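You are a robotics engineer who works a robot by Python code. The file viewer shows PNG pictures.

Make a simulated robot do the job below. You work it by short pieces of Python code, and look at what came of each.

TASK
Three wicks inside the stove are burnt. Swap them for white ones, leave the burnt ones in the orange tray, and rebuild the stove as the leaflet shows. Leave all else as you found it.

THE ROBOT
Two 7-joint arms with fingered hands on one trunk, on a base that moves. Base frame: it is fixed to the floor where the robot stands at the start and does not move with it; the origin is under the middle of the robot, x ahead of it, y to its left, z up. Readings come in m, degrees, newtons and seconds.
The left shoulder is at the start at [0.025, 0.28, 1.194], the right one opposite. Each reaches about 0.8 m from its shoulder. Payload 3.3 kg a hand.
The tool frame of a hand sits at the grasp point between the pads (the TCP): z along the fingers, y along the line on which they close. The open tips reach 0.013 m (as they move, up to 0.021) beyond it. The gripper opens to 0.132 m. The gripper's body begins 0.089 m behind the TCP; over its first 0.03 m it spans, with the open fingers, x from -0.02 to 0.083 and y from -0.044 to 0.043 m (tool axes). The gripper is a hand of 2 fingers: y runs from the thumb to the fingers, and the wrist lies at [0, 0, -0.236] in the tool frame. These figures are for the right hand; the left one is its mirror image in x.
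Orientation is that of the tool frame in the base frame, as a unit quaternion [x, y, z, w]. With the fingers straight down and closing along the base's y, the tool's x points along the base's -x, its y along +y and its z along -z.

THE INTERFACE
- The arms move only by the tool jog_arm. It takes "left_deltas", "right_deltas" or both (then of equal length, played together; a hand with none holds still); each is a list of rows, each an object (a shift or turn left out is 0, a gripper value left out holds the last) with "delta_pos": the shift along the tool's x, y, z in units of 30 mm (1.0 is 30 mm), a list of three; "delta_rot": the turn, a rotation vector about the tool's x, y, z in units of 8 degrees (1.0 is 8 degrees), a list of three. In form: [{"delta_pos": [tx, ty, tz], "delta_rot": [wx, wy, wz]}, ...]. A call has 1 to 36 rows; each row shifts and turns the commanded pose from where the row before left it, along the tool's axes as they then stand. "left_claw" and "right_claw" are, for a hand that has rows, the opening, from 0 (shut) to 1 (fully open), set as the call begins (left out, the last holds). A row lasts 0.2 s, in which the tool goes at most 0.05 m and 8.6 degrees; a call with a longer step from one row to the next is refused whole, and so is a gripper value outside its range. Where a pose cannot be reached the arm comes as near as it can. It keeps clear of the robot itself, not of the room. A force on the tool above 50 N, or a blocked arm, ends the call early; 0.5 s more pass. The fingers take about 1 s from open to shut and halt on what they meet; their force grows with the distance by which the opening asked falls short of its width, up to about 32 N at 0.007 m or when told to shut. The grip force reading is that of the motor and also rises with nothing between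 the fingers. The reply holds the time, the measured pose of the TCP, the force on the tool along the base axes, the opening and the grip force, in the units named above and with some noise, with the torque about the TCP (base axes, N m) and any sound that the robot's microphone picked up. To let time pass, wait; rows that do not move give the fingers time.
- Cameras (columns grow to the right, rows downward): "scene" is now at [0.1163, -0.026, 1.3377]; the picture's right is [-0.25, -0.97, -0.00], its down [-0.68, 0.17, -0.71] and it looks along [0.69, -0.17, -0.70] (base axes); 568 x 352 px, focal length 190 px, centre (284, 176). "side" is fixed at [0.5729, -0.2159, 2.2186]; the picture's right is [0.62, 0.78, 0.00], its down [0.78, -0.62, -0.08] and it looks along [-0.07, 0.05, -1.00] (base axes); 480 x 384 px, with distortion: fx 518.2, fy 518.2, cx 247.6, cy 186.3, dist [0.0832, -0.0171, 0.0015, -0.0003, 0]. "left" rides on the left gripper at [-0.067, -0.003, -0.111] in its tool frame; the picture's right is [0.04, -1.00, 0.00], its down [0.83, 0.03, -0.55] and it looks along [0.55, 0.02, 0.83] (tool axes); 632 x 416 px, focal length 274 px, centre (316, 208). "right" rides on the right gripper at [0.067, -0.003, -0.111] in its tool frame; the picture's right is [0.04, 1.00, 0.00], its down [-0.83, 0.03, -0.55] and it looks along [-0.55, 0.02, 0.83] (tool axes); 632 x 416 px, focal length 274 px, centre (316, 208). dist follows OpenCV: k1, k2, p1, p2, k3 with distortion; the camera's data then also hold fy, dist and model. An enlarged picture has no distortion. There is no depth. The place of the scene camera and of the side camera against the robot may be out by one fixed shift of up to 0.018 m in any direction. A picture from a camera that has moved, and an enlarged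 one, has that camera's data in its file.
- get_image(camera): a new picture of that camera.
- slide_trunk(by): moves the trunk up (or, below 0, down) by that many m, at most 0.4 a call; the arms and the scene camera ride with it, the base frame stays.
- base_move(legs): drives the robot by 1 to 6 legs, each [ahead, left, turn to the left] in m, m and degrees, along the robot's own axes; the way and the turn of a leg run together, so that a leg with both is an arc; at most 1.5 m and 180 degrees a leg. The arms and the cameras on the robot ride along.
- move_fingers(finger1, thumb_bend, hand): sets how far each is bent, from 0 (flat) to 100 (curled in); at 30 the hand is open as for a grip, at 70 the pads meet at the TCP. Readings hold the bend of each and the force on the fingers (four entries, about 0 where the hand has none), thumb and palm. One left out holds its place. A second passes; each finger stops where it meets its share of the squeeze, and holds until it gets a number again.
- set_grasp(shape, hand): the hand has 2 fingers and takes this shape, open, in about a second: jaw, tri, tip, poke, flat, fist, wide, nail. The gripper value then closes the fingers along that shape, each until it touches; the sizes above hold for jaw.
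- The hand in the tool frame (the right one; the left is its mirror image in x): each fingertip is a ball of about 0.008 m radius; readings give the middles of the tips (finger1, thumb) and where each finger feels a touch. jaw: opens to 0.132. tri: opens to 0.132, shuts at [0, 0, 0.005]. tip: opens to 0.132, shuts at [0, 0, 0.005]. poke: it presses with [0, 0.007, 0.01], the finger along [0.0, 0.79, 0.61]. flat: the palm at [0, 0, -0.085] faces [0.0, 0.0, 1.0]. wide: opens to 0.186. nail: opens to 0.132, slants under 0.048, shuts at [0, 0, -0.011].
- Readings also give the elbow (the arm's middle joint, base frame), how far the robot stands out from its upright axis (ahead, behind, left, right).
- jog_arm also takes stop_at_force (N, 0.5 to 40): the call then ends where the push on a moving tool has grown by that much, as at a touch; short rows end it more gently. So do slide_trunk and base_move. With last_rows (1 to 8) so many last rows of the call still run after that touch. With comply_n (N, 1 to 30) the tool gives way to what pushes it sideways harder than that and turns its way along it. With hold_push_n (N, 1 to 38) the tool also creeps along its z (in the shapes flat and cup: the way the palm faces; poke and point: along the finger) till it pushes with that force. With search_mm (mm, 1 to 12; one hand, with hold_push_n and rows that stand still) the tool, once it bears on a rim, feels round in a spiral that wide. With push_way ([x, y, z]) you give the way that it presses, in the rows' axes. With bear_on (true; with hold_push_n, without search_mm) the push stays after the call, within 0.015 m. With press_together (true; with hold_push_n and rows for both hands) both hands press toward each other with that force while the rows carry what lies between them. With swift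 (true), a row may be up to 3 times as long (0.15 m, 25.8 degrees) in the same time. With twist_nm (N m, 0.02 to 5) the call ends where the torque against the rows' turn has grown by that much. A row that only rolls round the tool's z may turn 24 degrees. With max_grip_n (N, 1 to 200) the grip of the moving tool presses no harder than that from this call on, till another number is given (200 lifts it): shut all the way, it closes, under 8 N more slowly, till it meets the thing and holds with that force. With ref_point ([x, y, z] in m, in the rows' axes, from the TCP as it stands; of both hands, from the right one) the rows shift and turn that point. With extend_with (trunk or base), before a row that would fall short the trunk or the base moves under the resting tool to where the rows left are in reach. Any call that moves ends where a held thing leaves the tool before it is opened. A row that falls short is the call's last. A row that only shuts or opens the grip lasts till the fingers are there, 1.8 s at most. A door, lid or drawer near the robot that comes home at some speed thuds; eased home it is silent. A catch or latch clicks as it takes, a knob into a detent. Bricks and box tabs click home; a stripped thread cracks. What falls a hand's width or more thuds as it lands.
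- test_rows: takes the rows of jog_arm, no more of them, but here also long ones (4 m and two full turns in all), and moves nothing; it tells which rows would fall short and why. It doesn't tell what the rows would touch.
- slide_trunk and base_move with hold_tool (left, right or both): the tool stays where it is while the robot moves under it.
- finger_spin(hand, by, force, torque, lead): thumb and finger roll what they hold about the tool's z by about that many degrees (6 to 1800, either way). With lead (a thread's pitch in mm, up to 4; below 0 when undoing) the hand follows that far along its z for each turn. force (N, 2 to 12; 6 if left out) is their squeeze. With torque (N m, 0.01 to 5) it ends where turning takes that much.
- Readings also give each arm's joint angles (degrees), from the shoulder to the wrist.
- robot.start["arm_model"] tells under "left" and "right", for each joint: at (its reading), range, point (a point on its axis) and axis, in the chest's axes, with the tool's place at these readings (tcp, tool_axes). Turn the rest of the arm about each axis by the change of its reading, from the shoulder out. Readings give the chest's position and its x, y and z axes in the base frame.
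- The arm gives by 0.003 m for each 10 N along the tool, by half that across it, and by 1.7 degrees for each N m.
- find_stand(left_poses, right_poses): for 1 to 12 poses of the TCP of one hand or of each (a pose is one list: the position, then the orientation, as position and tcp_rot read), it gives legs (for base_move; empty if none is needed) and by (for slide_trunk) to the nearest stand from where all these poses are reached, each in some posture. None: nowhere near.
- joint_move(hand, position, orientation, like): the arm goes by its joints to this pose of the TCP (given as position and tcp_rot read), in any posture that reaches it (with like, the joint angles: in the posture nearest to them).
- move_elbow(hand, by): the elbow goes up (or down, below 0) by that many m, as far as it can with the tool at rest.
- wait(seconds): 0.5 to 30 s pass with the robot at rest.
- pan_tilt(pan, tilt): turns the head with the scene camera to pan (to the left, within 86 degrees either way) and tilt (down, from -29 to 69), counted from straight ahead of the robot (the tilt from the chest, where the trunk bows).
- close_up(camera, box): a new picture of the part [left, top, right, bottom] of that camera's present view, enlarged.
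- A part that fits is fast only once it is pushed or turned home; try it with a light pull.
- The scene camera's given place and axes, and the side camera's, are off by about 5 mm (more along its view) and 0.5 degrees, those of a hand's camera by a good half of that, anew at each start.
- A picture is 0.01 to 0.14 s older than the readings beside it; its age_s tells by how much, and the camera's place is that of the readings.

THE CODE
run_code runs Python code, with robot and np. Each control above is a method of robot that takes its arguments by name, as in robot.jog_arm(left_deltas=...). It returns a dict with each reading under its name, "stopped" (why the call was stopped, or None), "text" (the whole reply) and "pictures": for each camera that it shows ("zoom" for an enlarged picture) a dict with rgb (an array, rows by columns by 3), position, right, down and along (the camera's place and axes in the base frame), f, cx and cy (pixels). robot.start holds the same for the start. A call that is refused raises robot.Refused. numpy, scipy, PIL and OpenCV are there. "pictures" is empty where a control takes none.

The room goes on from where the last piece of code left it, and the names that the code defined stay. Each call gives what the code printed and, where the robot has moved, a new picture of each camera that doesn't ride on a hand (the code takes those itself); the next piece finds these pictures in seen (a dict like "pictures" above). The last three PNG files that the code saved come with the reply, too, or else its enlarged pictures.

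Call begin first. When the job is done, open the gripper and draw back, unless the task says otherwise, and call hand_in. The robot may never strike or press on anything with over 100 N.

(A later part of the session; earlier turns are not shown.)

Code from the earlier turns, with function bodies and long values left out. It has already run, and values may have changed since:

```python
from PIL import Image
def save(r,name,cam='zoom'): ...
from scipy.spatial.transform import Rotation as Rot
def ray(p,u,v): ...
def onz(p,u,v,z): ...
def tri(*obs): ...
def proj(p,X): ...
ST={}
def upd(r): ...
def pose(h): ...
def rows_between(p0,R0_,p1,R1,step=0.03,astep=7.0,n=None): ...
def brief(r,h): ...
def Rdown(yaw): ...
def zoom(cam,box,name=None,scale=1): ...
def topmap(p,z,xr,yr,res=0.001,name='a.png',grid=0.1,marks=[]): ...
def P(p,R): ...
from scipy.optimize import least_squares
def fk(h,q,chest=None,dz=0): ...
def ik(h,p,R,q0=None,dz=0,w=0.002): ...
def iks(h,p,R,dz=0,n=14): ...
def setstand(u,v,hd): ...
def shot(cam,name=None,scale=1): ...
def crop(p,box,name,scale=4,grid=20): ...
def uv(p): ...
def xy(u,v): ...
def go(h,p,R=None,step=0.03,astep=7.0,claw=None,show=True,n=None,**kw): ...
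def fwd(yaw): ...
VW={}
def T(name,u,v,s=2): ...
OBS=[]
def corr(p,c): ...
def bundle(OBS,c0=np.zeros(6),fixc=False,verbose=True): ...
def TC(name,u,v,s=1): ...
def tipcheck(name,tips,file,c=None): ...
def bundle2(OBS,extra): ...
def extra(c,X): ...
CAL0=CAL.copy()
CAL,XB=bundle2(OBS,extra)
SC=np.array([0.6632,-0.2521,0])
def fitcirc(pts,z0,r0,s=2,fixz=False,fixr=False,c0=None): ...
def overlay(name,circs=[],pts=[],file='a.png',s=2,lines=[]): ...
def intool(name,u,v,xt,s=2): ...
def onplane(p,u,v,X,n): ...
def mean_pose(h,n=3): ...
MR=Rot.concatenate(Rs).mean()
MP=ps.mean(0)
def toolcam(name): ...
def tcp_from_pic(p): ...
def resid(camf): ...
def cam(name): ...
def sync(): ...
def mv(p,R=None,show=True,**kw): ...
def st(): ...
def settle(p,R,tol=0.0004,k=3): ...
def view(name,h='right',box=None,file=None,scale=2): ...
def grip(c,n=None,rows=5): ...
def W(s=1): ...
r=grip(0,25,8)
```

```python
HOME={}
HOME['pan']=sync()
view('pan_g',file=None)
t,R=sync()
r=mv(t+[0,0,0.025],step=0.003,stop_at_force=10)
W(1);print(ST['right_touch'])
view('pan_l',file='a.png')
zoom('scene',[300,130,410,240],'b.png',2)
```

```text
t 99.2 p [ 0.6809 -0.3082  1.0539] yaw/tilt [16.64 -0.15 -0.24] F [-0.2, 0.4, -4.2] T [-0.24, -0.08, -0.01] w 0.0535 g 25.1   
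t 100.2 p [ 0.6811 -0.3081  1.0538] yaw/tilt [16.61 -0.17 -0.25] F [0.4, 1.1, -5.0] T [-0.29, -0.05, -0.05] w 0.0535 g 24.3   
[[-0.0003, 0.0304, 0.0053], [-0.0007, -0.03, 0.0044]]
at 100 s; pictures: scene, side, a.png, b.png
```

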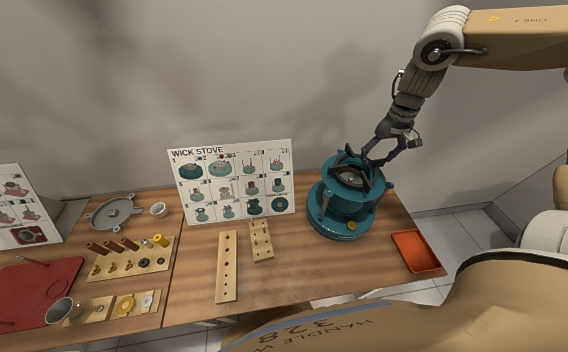

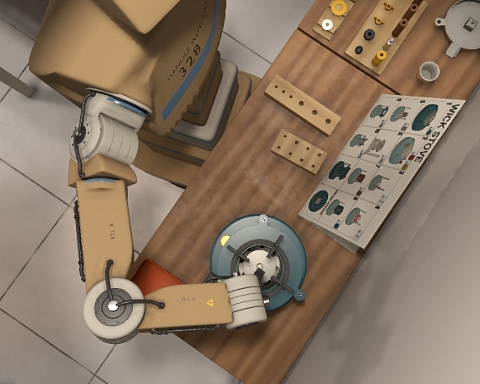

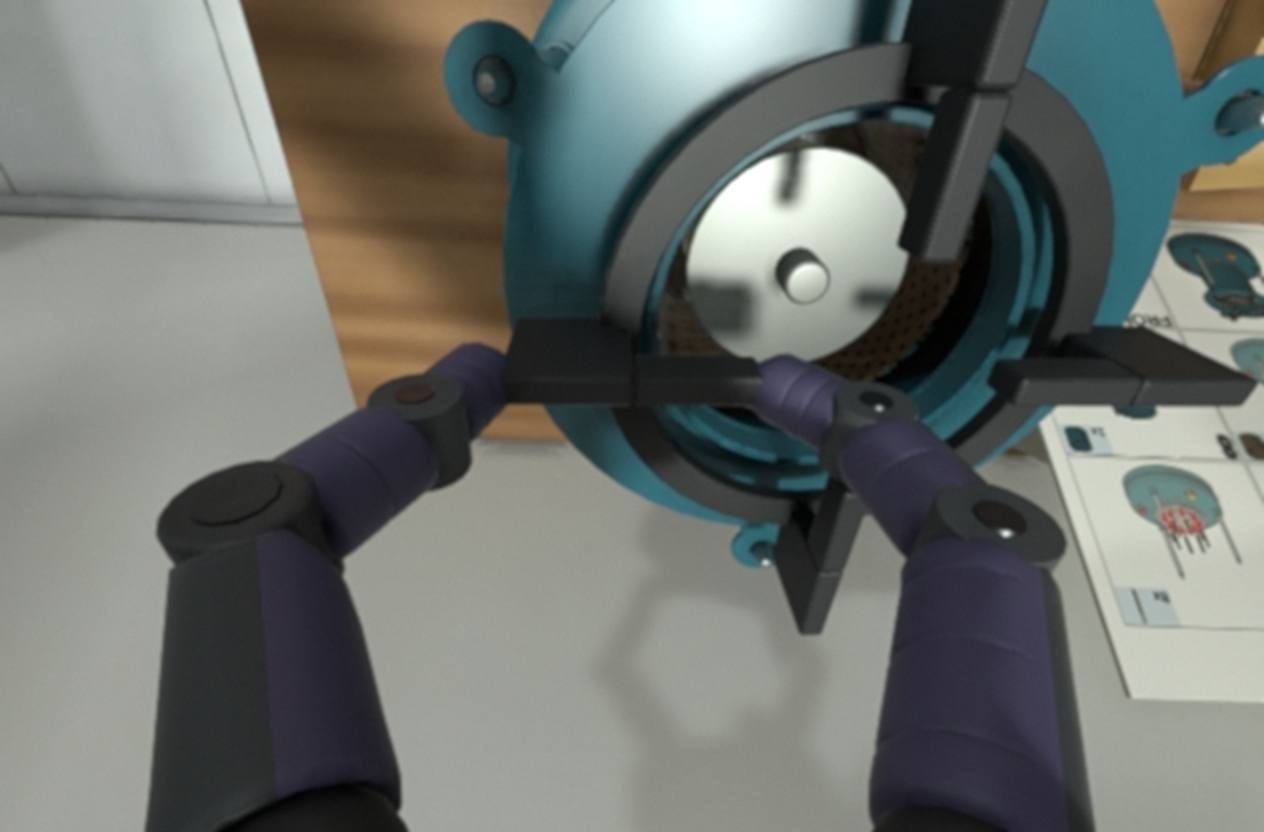

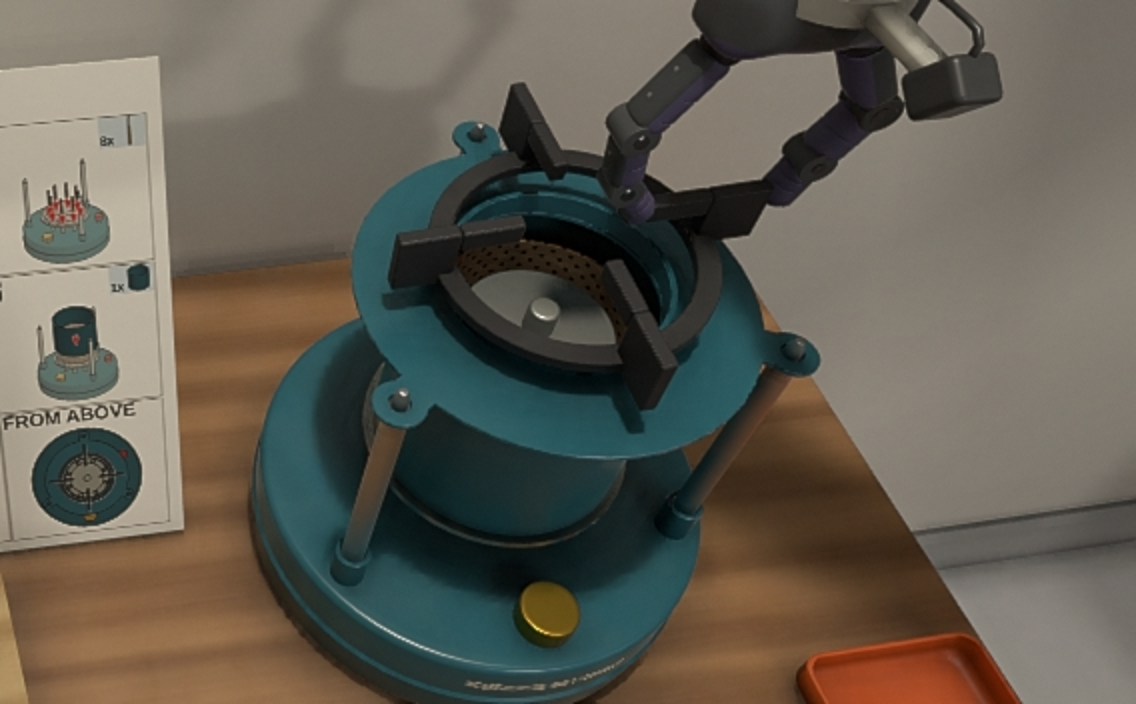

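```python
def XY(u,v,z): return np.r_[xy(u,v),z]
def test(path):
    t,R=sync();rows=[]
    for p,R1 in path:
        rows+=rows_between(t,R,p,R1,step=0.045,astep=8.4);t,R=np.array(p),R1
    print(len(rows),robot.test_rows(right_deltas=rows[:36])['text'])
R1=Rdown(16.8)
t,R=sync()
path=[(t+[0,0,0.02],R1),(XY(0.40,-0.329,1.07),R1),(XY(0.378,-0.329,0.95),R1),(XY(0.378,-0.329,0.80),R1)]
test(path)
a=np.asarray(VW['pan_g']['rgb']).astype('uint8');b=np.asarray(VW['pan_l']['rgb']).astype('uint8')
Image.fromarray(((a.astype(int)+b)//2).astype('uint8')).resize((1264,832)).save('a.png')
```

```text
14 right hand would fall short: row 7, 8 (row 7: joint 3, 4 at its end (1 is at the shoulder); short by 0.018 m and 1.0 degrees; another posture of the arm reaches the last pose; with extend_with the robot looks for a place from which the rows are in reach)
right fingertips at the last pose, as now bent (base frame): [[0.446, -0.174, 0.795], [0.466, -0.241, 0.796]]
at 100 s; pictures: scene, side, a.png
```

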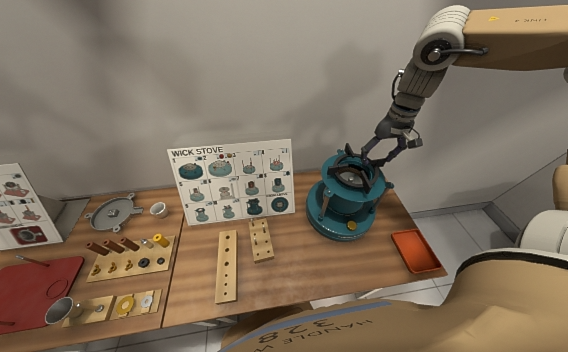

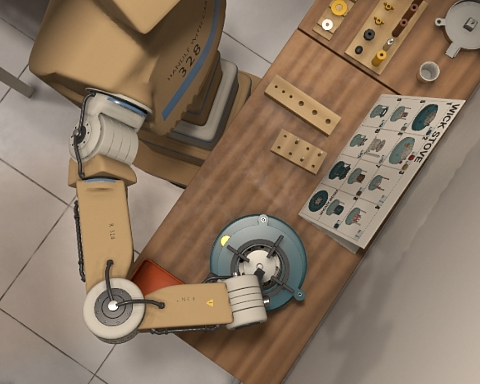

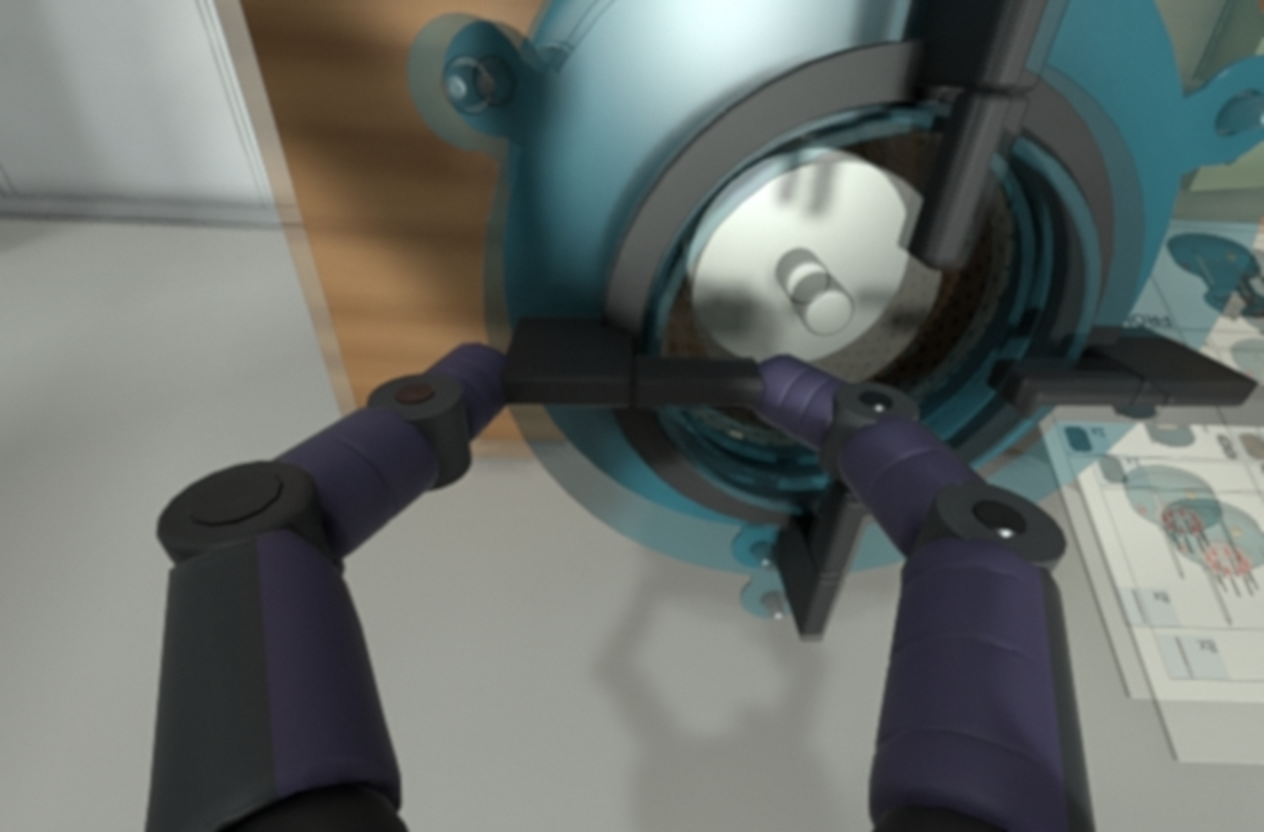

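```python
t,R=sync()
path=[(t+[0,0,0.015],R1),(XY(0.43,-0.26,1.065),R1),(XY(0.42,-0.27,0.95),R1),(XY(0.378,-0.329,0.84),R1)]
test(path)
```

```text
13 every row is in reach
right fingertips at the last pose, as now bent (base frame): [[0.446, -0.173, 0.835], [0.466, -0.24, 0.836]]
at 100 s; pictures: scene, side
```

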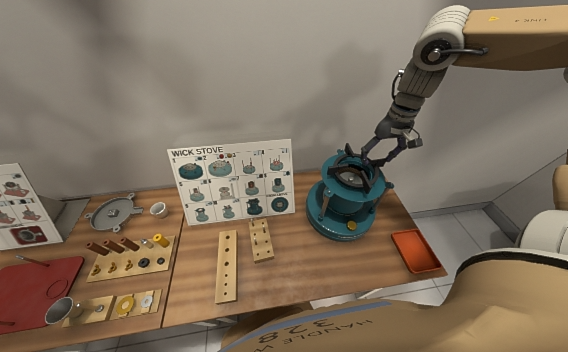

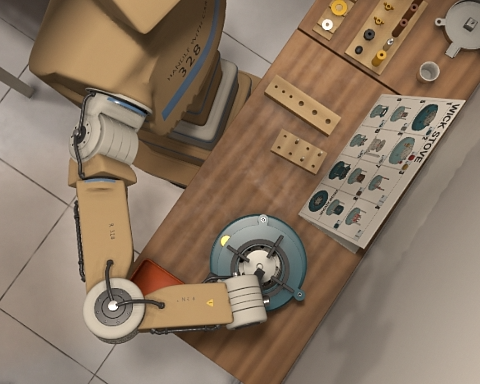

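```python
def follow(path,step=0.015,astep=5,**kw):
    for p,R_ in path:
        r=mv(p,R_,step=step,astep=astep,**kw)
        if r['stopped']: return False
    return True
def armclear(top=1.01):
    q=ST['right_joint angles'];p,R,pts=fk('right',q);out=[]
    for A,B in [(pts[3],pts[5]),(pts[5],p+R.apply([0,0,-0.12]))]:
        d=[]
        for s in np.linspace(0,1,15):
            X=A+(B-A)*s;d.append(np.hypot(max(0,np.linalg.norm(X[:2]-SC[:2])-0.125),max(0,X[2]-top)))
        out.append(round(min(d),3))
    print('q',q,'elbow',ST['right_elbow'],'axis distance to stove: forearm, wrist',out)
ok=follow(path);armclear();print(ST['right_touch'])
view('x1',file='a.png')
```

```text
t 101.0 p [ 0.6806 -0.3079  1.0682] yaw/tilt [16.67  0.24  0.03] F [1.0, -0.3, -4.5] T [-0.27, -0.09, -0.03] w 0.0535 g 25.1   
t 105.6 p [ 0.4863 -0.1259  1.0648] yaw/tilt [17.11 -0.03  0.16] F [0.8, 0.5, -4.0] T [-0.26, -0.05, -0.02] w 0.0535 g 24.9   
t 107.6 p [ 0.4806 -0.1395  0.9498] yaw/tilt [16.7   0.19 -0.28] F [-0.1, 0.1, -4.7] T [-0.26, -0.04, 0.01] w 0.0535 g 24.8   
t 109.9 p [ 0.4573 -0.2065  0.8417] yaw/tilt [16.79 -0.28  0.25] F [-0.4, -0.1, -4.0] T [-0.24, -0.04, 0.0] w 0.0535 g 25.5   
q [76.9, 39.4, -124.2, 124.7, -58.0, -32.5, 95.0] elbow [0.5793, -0.34, 1.2419] axis distance to stove: forearm, wrist [np.float64(0.113), np.float64(0.089)]
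[[0.0002, 0.0296, 0.005], [-0.0002, -0.0296, 0.0054]]
at 110 s; pictures: scene, side, a.png
```

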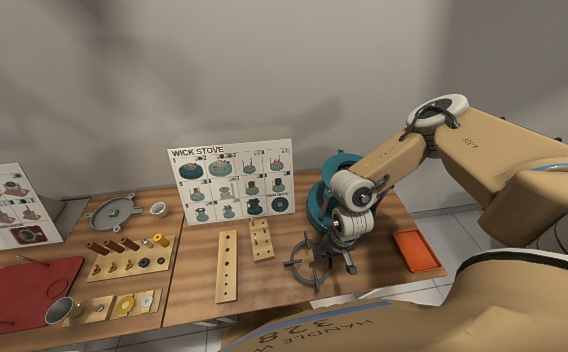

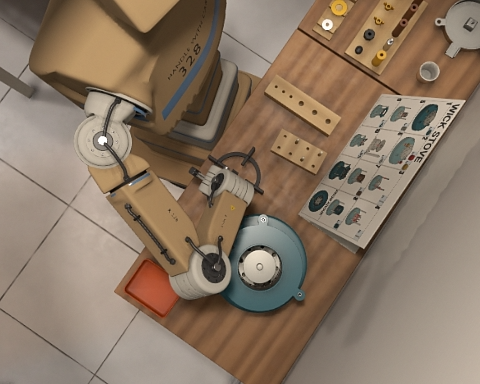

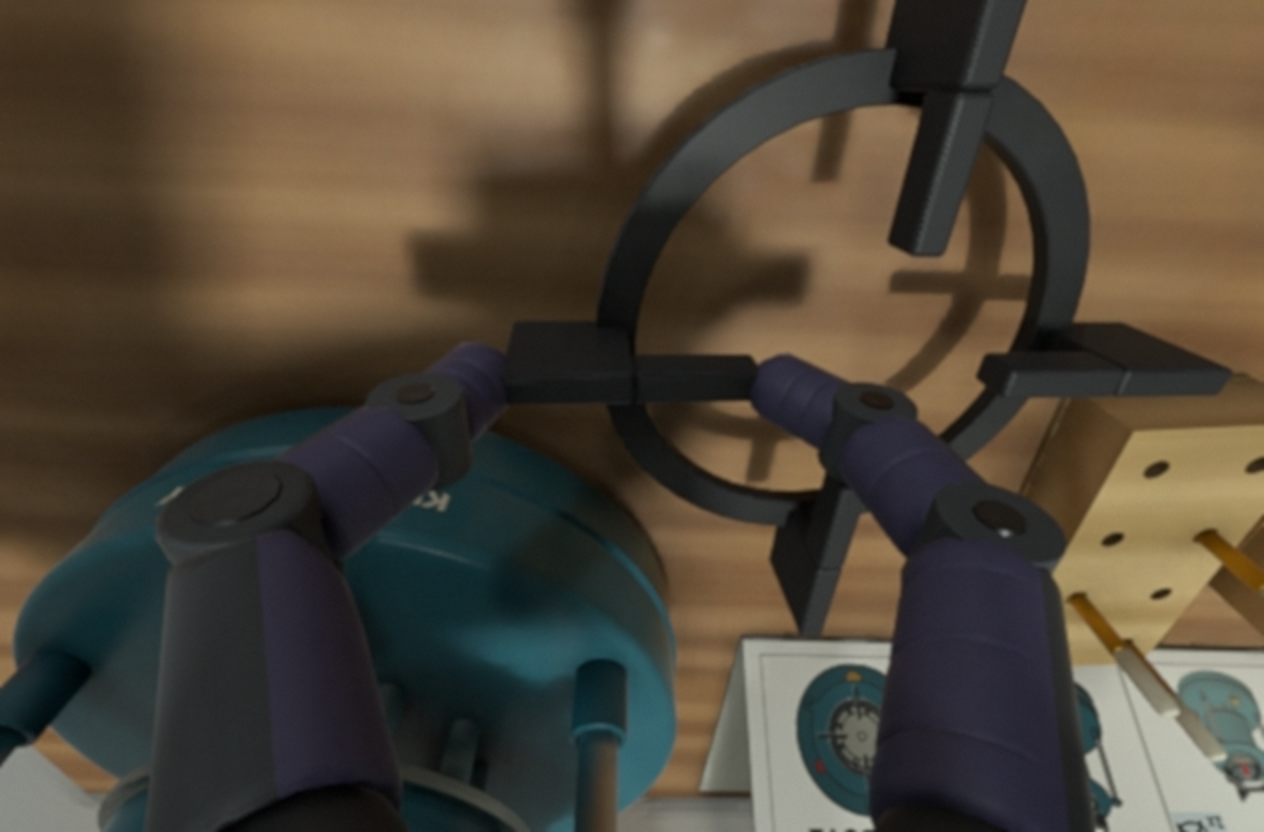

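```python
t,R=sync()
r=mv([t[0],t[1],0.812],R1,step=0.008)
r=mv([t[0],t[1],0.790],R1,step=0.002,stop_at_force=6)
W(0.5);armclear()
view('x1',file='a.png')
```

```text
t 111.2 p [ 0.4567 -0.2054  0.8102] yaw/tilt [16.81  0.16 -0.11] F [0.7, 0.6, -4.1] T [-0.24, -0.05, -0.03] w 0.0535 g 24.9   
t 114.1 p [ 0.4573 -0.2048  0.795 ] yaw/tilt [16.72  0.23  0.96] F [-0.5, -0.7, -1.7] T [0.13, 0.06, -0.05] w 0.0534 g 25.2 STOP stopped in row 11 (right hand): the force on the tool changed by as much as was asked; the commanded pose now lies on the row's line, as far along as the tool got  
t 114.6 p [ 0.4555 -0.2058  0.7945] yaw/tilt [16.71 -0.1   0.72] F [0.5, -0.1, -1.2] T [0.22, 0.04, 0.02] w 0.0533 g 24.8   
q [69.2, 38.8, -124.4, 115.0, -49.7, -34.0, 84.5] elbow [0.573, -0.3436, 1.2098] axis distance to stove: forearm, wrist [np.float64(0.084), np.float64(0.089)]
at 115 s; pictures: scene, side, a.png
```

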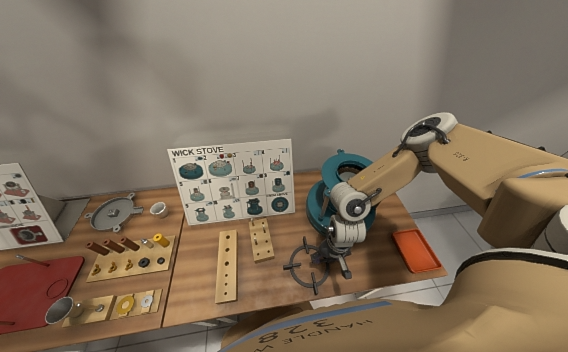

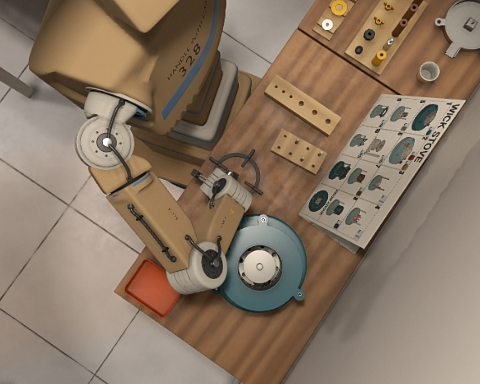

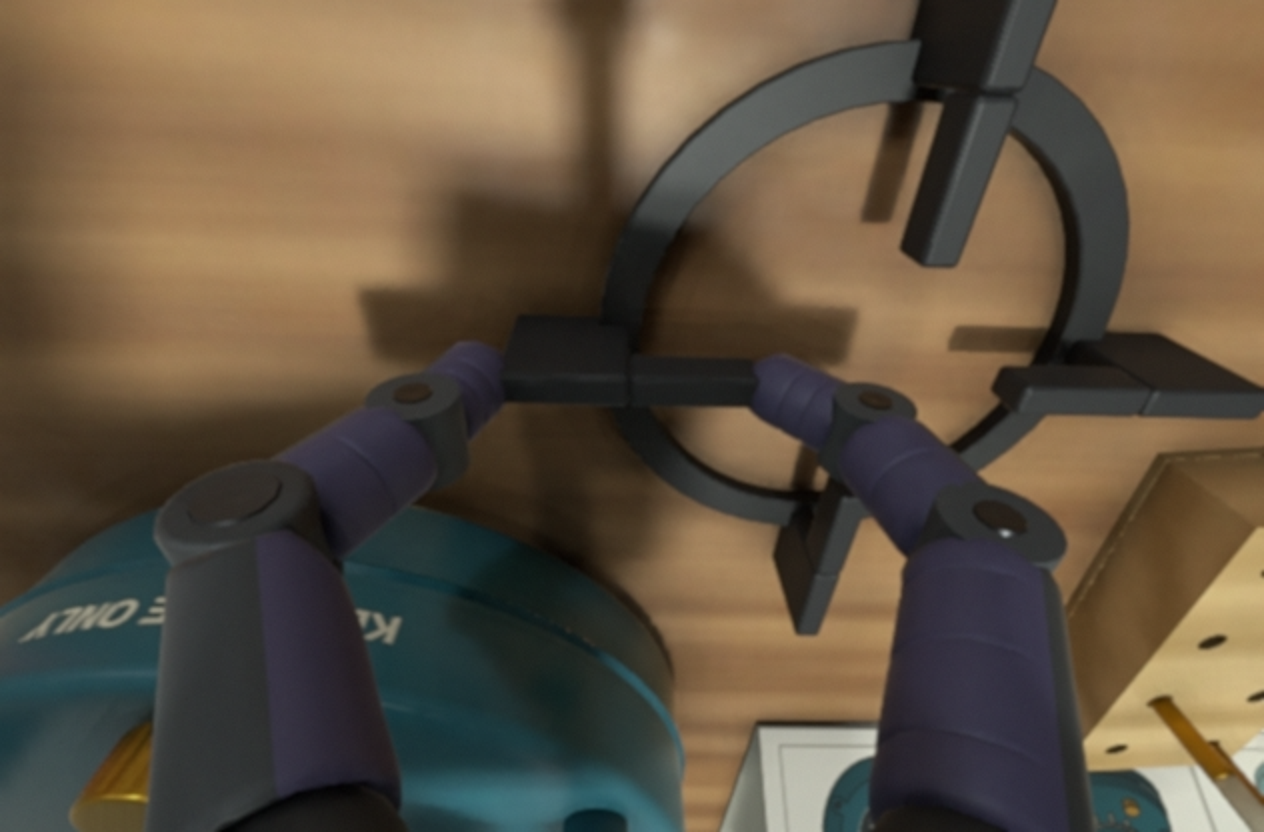

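```python
grip(0.6,None,5)
PARK={'pan':sync()}
view('pan_p',box=[200,110,432,263])
t,R=sync()
mv(t+[0,0,0.05],R1,step=0.01)
view('pan_p2',file='a.png')
UP=[(XY(0.42,-0.27,0.95),R1),(XY(0.44,-0.27,1.06),R1)]
follow(UP,step=0.03)
mv(SC+[0,0,1.06],R1,claw=1.0)
W(0.5);print(ST['right_fingertips'])
view('pl0',box=[130,0,502,275],file='b.png')
```

```text
t 116.5 p [ 0.4561 -0.2072  0.7944] yaw/tilt [16.73 -0.01  0.22] F [0.3, -0.7, 0.0] T [0.01, -0.03, -0.04] w 0.0787 g 0.0   
[[-0.0003, 0.0482, 0.0049], [-0.0005, -0.0476, 0.0053]] [0.0, 0.0, 0.0, 0.0, 0.1, 0.2]
t 117.9 p [ 0.4568 -0.2069  0.8449] yaw/tilt [16.64  0.07 -0.05] F [0.4, 0.1, -0.8] T [0.0, -0.01, 0.03] w 0.0787 g 0.1   
t 119.4 p [ 0.4794 -0.1369  0.9494] yaw/tilt [17.25  0.05 -0.24] F [0.0, -0.2, -0.2] T [-0.05, -0.04, -0.01] w 0.0787 g 0.0   
t 120.7 p [ 0.4983 -0.134   1.0606] yaw/tilt [16.77 -0.09 -0.02] F [-0.3, -0.4, -0.5] T [0.01, 0.0, -0.02] w 0.0787 g 0.0   
t 122.6 p [ 0.6639 -0.253   1.0593] yaw/tilt [16.75  0.03  0.07] F [0.5, 0.1, -1.0] T [0.0, 0.04, 0.03] w 0.1312 g 0.1   
t 123.1 p [ 0.6645 -0.2529  1.0572] yaw/tilt [16.74 -0.08 -0.03] F [0.7, -0.8, 0.0] T [0.01, -0.03, 0.03] w 0.1312 g 0.0   
[[-0.0003, 0.0737, 0.0052], [0.0, -0.0742, 0.0049]]
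at 123 s; pictures: scene, side, a.png, b.png
```

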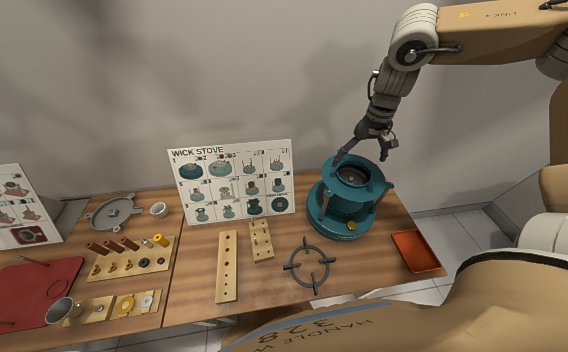

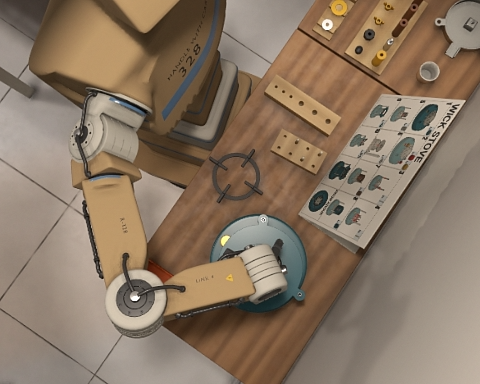

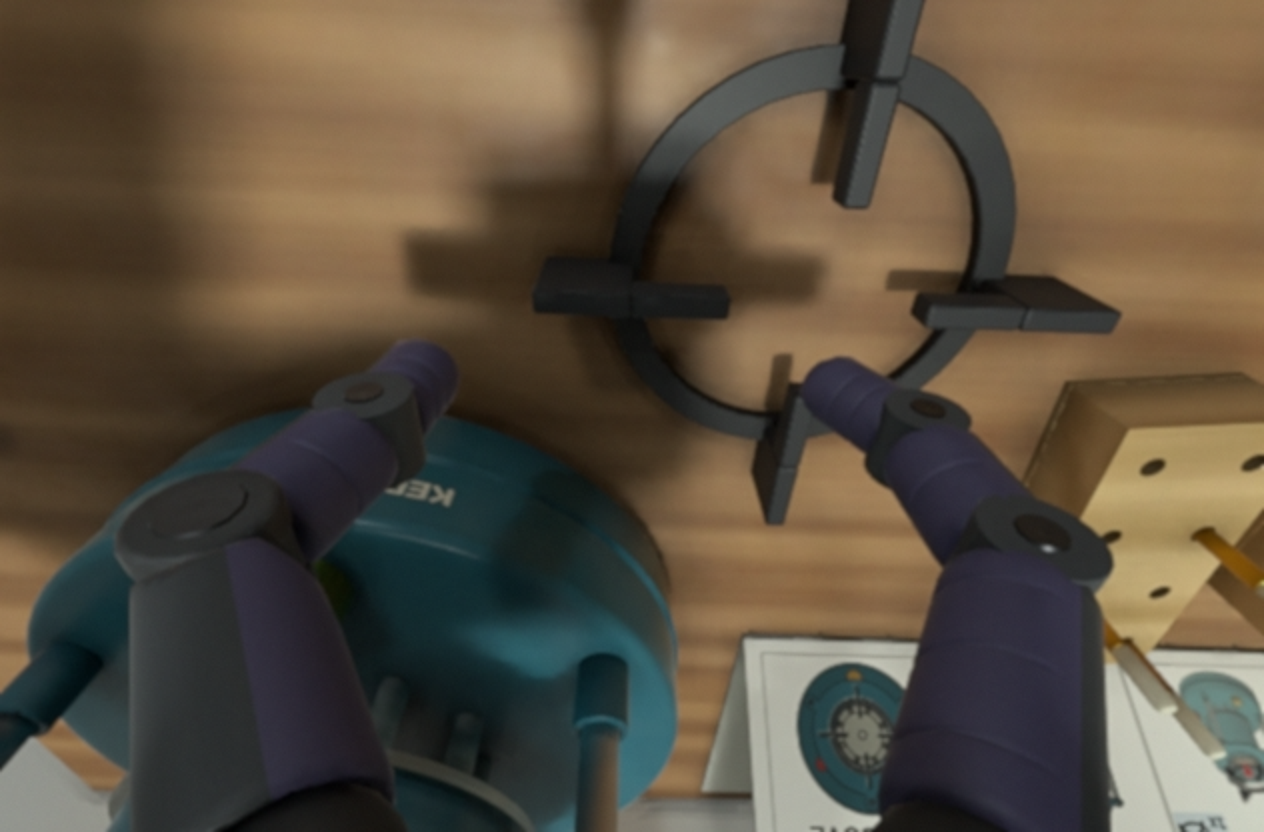

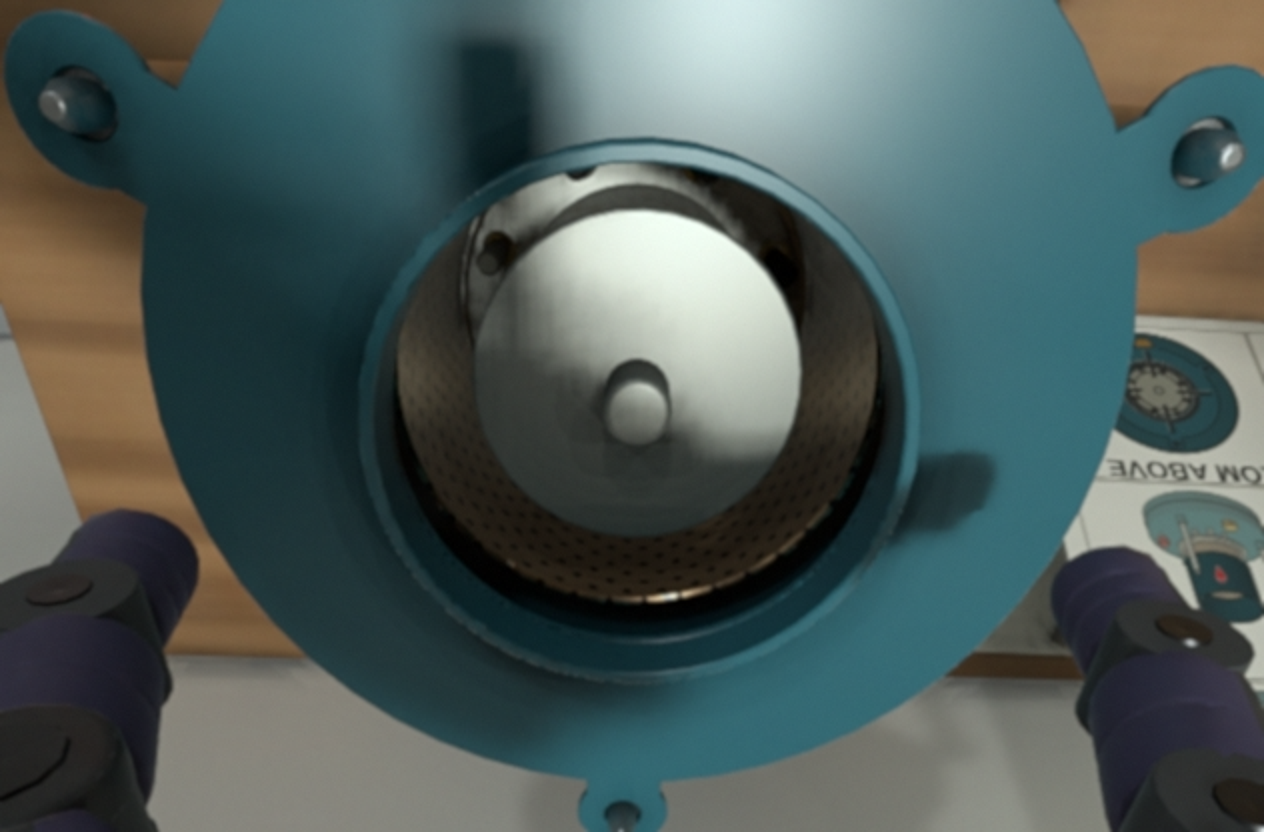

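```python
c=fitcirc({'pl0':[(360,410),(919,410),(640,682),(640,140),(440,595),(870,572),(440,232),(830,220)]},1.009,0.055,fixr=True)
overlay('pl0',[c,[*SC[:2],0.9955,0.097]],pts=[XB['pA'],XB['pB'],XB['pC']],file='a.png')
settle(SC+[0,0,1.025],R1)
r=mv(SC+[0,0,1.004],R1,step=0.002,stop_at_force=3)
W(0.5)
```

```text
circle c [ 0.6637 -0.25  ] z 1.0056 r 0.0550 rms mm 0.62
settled 3 err mm [-1.32 -0.07 -0.65] deg [ 0.43  0.52 -0.07] F [-0.5, 0.4, 1.1]
t 130.0 p [ 0.6639 -0.2506  1.0081] yaw/tilt [16.67 -0.07 -0.04] F [-0.4, 0.6, 1.5] T [0.04, 0.01, 0.0] w 0.1312 g 0.0   
t 130.5 p [ 0.6639 -0.2505  1.0081] yaw/tilt [16.67 -0.03 -0.05] F [0.5, -0.5, 2.9] T [-0.02, -0.01, -0.01] w 0.1312 g 0.0
at 131 s; pictures: scene, side, a.png
```

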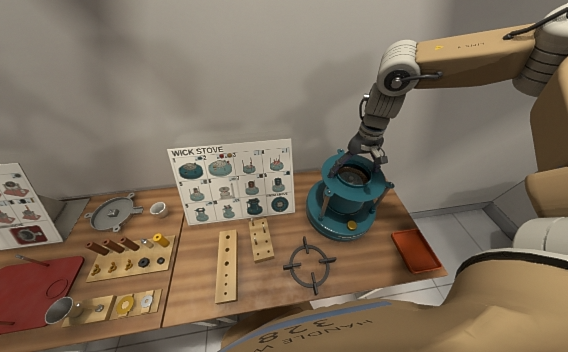

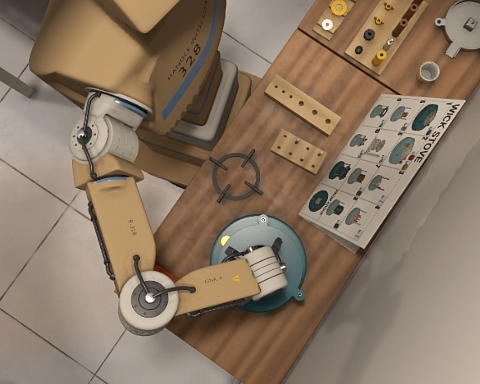

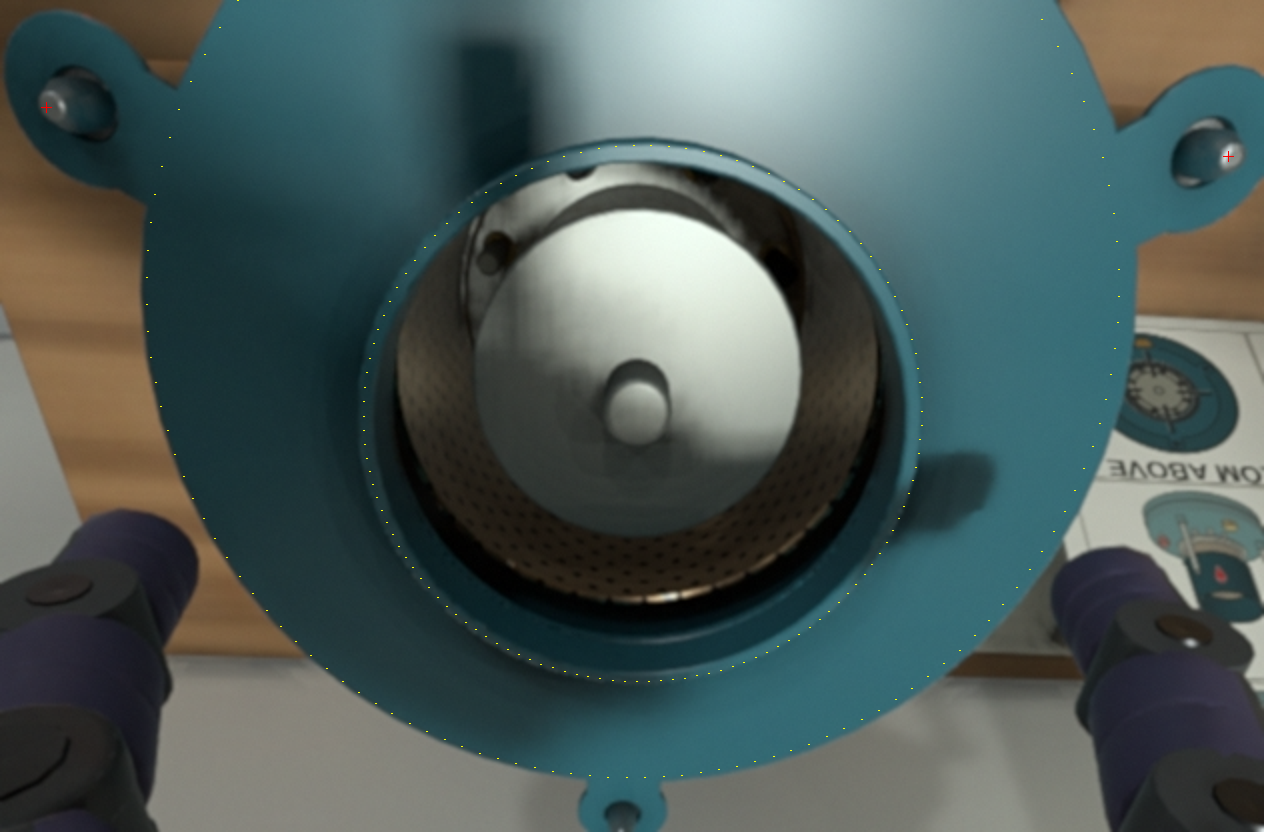

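```python
view('pl1',box=[130,40,502,315],file='a.png');print(ST['right_fingertips'],ST.get('right_touch'),ST['right_finger forces'])
```

```text
[[-0.0003, 0.0737, 0.0052], [0.0, -0.0748, 0.0042]] [[-0.0001, 0.0738, 0.0119], [0.0003, -0.0751, 0.0117]] [1.3, 0.0, 0.0, 0.1, 1.2, 0.0]
at 131 s; pictures: a.png
```

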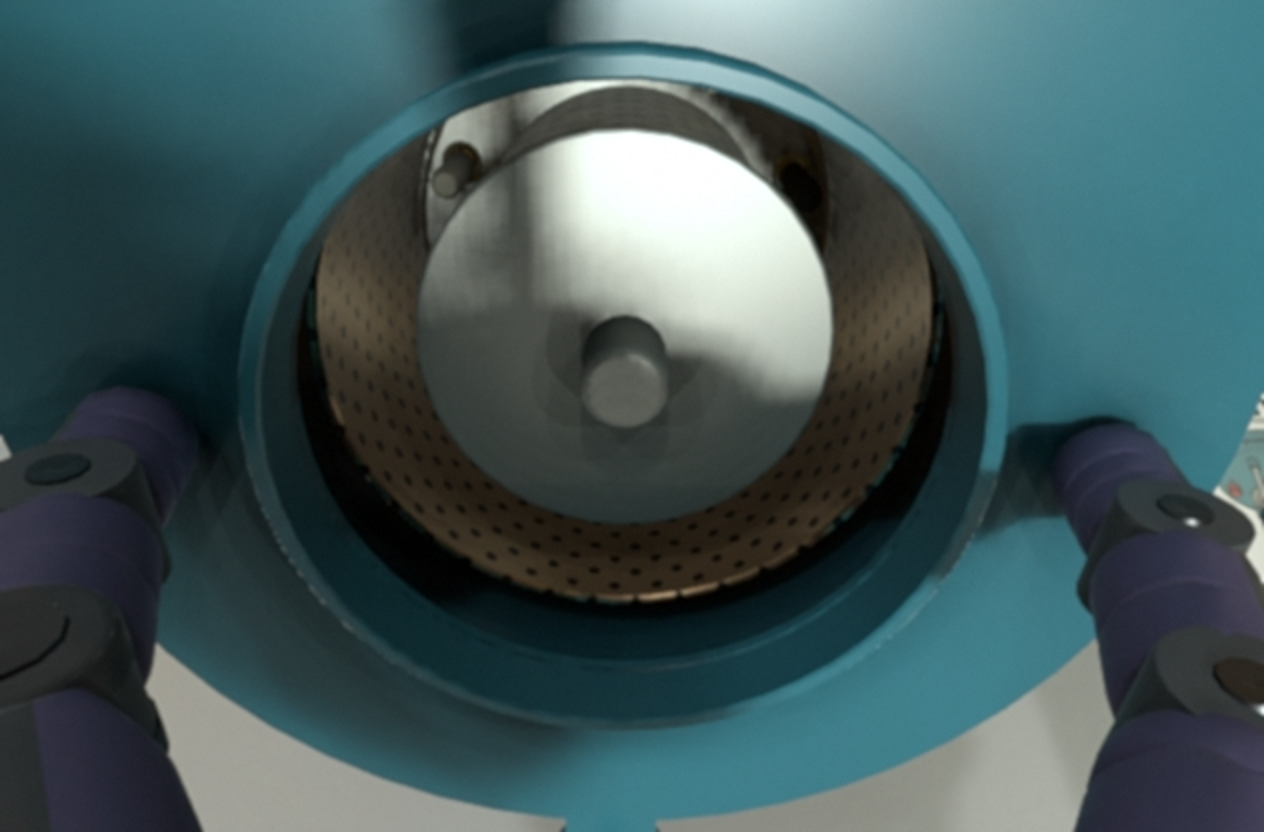

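```python
def fittool(name,pts,z0,r0,s=2,fixz=False,fixr=False,c0=(0,0)):
    p=toolcam(name)
    def f(x):
        res=[(np.linalg.norm(onz(p,u/s,w/s,x[2])[:2]-x[:2])-x[3])*1000 for u,w in pts]
        return res+[(x[2]-z0)*(1e5 if fixz else 1),(x[3]-r0)*(1e5 if fixr else 1)]
    o=least_squares(f,np.r_[c0,z0,r0],x_scale=0.001);t,R=VW[name]['tcp']
    print('tool c',o.x[:3],'r %.4f'%o.x[3],'rms mm %.2f'%np.sqrt(np.mean(o.fun[:-2]**2)),'world',t+R.apply(o.x[:3]))
    return o.x
pts=[(238,385),(1007,400),(630,728),(630,53),(350,627),(930,600)]
for z in (0.002,0,-0.002): fittool('pl1',pts,z,0.055,fixz=True)
fittool('pl1',[(418,320),(833,328),(622,524),(628,129)],0.0433,0.04,fixz=True)
```

```text
tool c [-0.0011 -0.0002  0.002 ] r 0.0562 rms mm 0.30 world [ 0.665  -0.2504  1.0061]
tool c [ 0.0001 -0.0002 -0.    ] r 0.0552 rms mm 0.29 world [ 0.6638 -0.2508  1.0081]
tool c [ 0.0013 -0.0003 -0.002 ] r 0.0541 rms mm 0.29 world [ 0.6627 -0.2512  1.0101]
tool c [ 0.0008 -0.0003  0.0433] r 0.0395 rms mm 0.13 world [ 0.6633 -0.2511  0.9648]
at 131 s; pictures: none, as the robot has not moved
```

```python
def rel(d,n=1,**kw):
    t,R=sync();d=np.array(d,float)
    rows=[{'delta_pos':(R.inv().apply(d/n)/0.03).tolist()} for i in range(n)]
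    r=upd(robot.jog_arm(right_deltas=rows,**kw));sync();st();return r
rel([0,0,0.001])
r=grip(0,25,8);print(r.get('right_touch'))
HOME['plate']=sync();view('plate_g')
rel([0,0,0.024],12,stop_at_force=10)
W(1);print(ST.get('right_touch'))
view('plate_l',file='a.png')
zoom('scene',[300,130,410,240],'b.png',2)
```

```text
t 131.1 p [ 0.6639 -0.2506  1.0082] yaw/tilt [16.8   0.03 -0.13] F [0.0, 0.3, 1.6] T [-0.02, 0.0, -0.03] w 0.1321 g 0.1   
t 133.2 p [ 0.6642 -0.2501  1.0097] yaw/tilt [16.83 -0.02  0.21] F [1.9, 1.2, 3.6] T [0.08, 0.07, -0.01] w 0.1009 g 24.9   
[[0.0005, 0.0574, 0.0047], [-0.0001, -0.0613, 0.005]] [26.4, 0.0, 0.0, 0.0, 24.3, 0.0]
[[0.0015, 0.0537, 0.0057], [0.0007, -0.0563, 0.0035]]
t 135.9 p [ 0.6627 -0.251   1.0312] yaw/tilt [16.74 -0.   -0.03] F [0.2, 0.0, -2.8] T [-0.01, 0.0, 0.01] w 0.1002 g 25.1   
t 136.9 p [ 0.6635 -0.2503  1.0316] yaw/tilt [16.8   0.    0.02] F [0.3, 0.0, -2.4] T [-0.03, 0.01, -0.02] w 0.1002 g 25.2   
[[0.0018, 0.0543, 0.0055], [0.0011, -0.0558, 0.0031]]
at 137 s; pictures: scene, side, a.png, b.png
```

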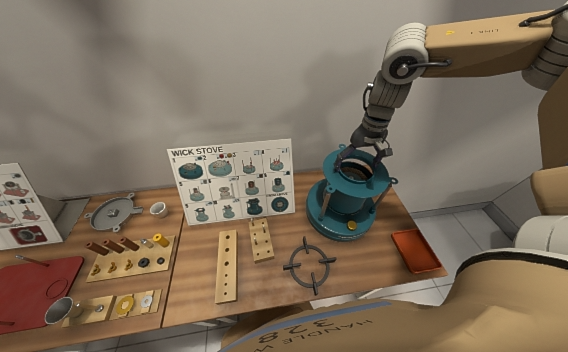

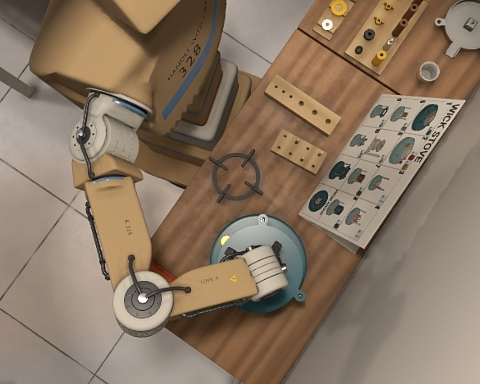

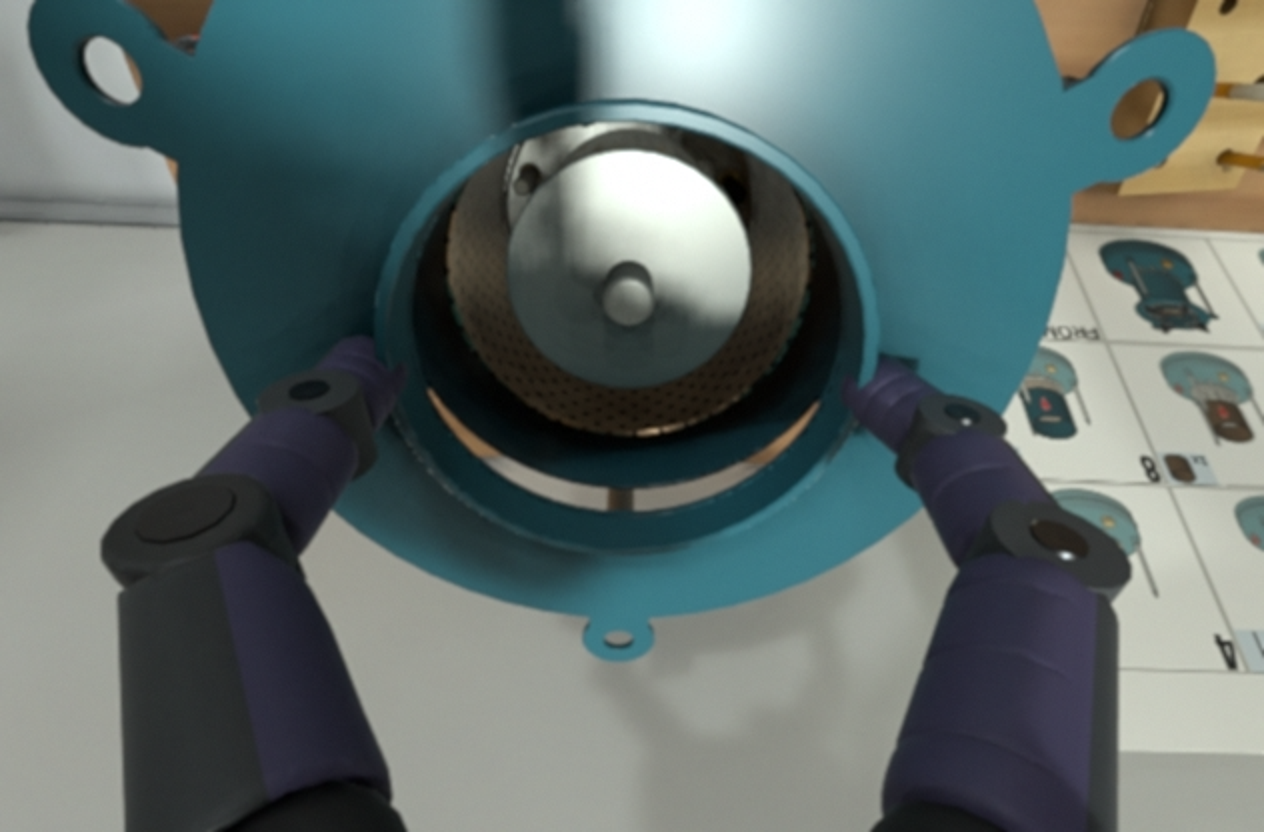

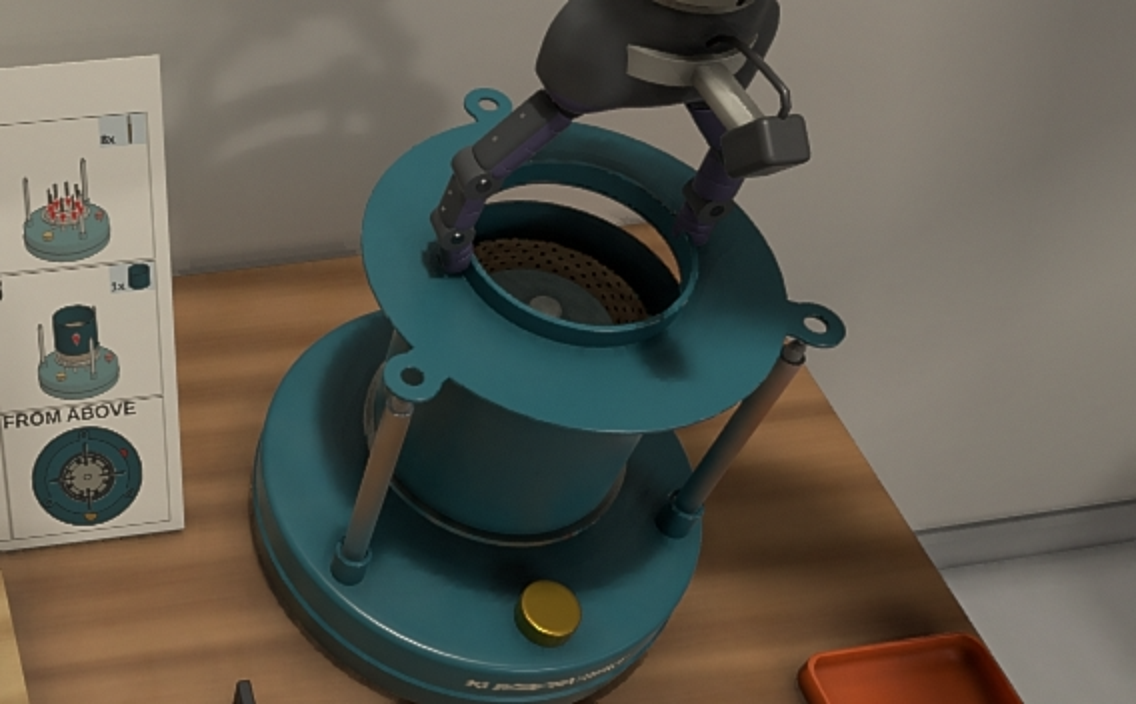

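```python
r=grip(0,15,4);print(r.get('right_touch'))
t,R=sync()
path=[(t+[0,0,0.018],R1),(XY(0.445,-0.205,1.05),R1),(XY(0.435,-0.21,0.93),R1),(XY(0.382,-0.265,0.87),R1)]
test(path)
ok=follow(path);armclear();print(ST['right_touch'])
view('x1',file='a.png')
```

```text
t 137.9 p [ 0.6635 -0.2504  1.0315] yaw/tilt [16.79  0.01  0.03] F [0.5, -0.7, -2.7] T [-0.01, 0.02, -0.03] w 0.1002 g 15.0   
[[0.0005, 0.0574, 0.0047], [-0.0001, -0.0613, 0.005]] [15.4, 0.0, 0.0, 0.1, 15.5, 0.0]
[[0.0009, 0.0533, 0.0062], [0.0012, -0.0565, 0.0039]]
13 every row is in reach
right fingertips at the last pose, as now bent (base frame): [[0.426, -0.09, 0.863], [0.461, -0.204, 0.863]]
t 138.7 p [ 0.6643 -0.2525  1.0496] yaw/tilt [16.69  0.03 -0.06] F [0.2, -0.3, -2.0] T [0.01, -0.04, -0.03] w 0.1002 g 15.3   
t 143.3 p [ 0.4841 -0.0678  1.0481] yaw/tilt [17.14 -0.06 -0.21] F [-1.0, 1.1, -2.6] T [0.02, 0.03, -0.03] w 0.1001 g 15.5   
t 145.4 p [ 0.4765 -0.0749  0.9294] yaw/tilt [16.68  0.09 -0.33] F [-1.5, 0.2, -3.2] T [0.0, -0.02, 0.0] w 0.1001 g 15.1   
t 147.3 p [ 0.4432 -0.1442  0.8705] yaw/tilt [16.66 -0.19  0.3 ] F [-0.3, 0.4, -3.3] T [0.02, -0.01, 0.04] w 0.0998 g 15.1   
q [86.5, 23.5, -126.3, 124.4, -59.0, -23.7, 111.4] elbow [0.5787, -0.2549, 1.2768] axis distance to stove: forearm, wrist [np.float64(0.155), np.float64(0.121)]
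[[0.0009, 0.0535, 0.0049], [0.0006, -0.0559, 0.0027]]
at 147 s; pictures: scene, side, a.png
```

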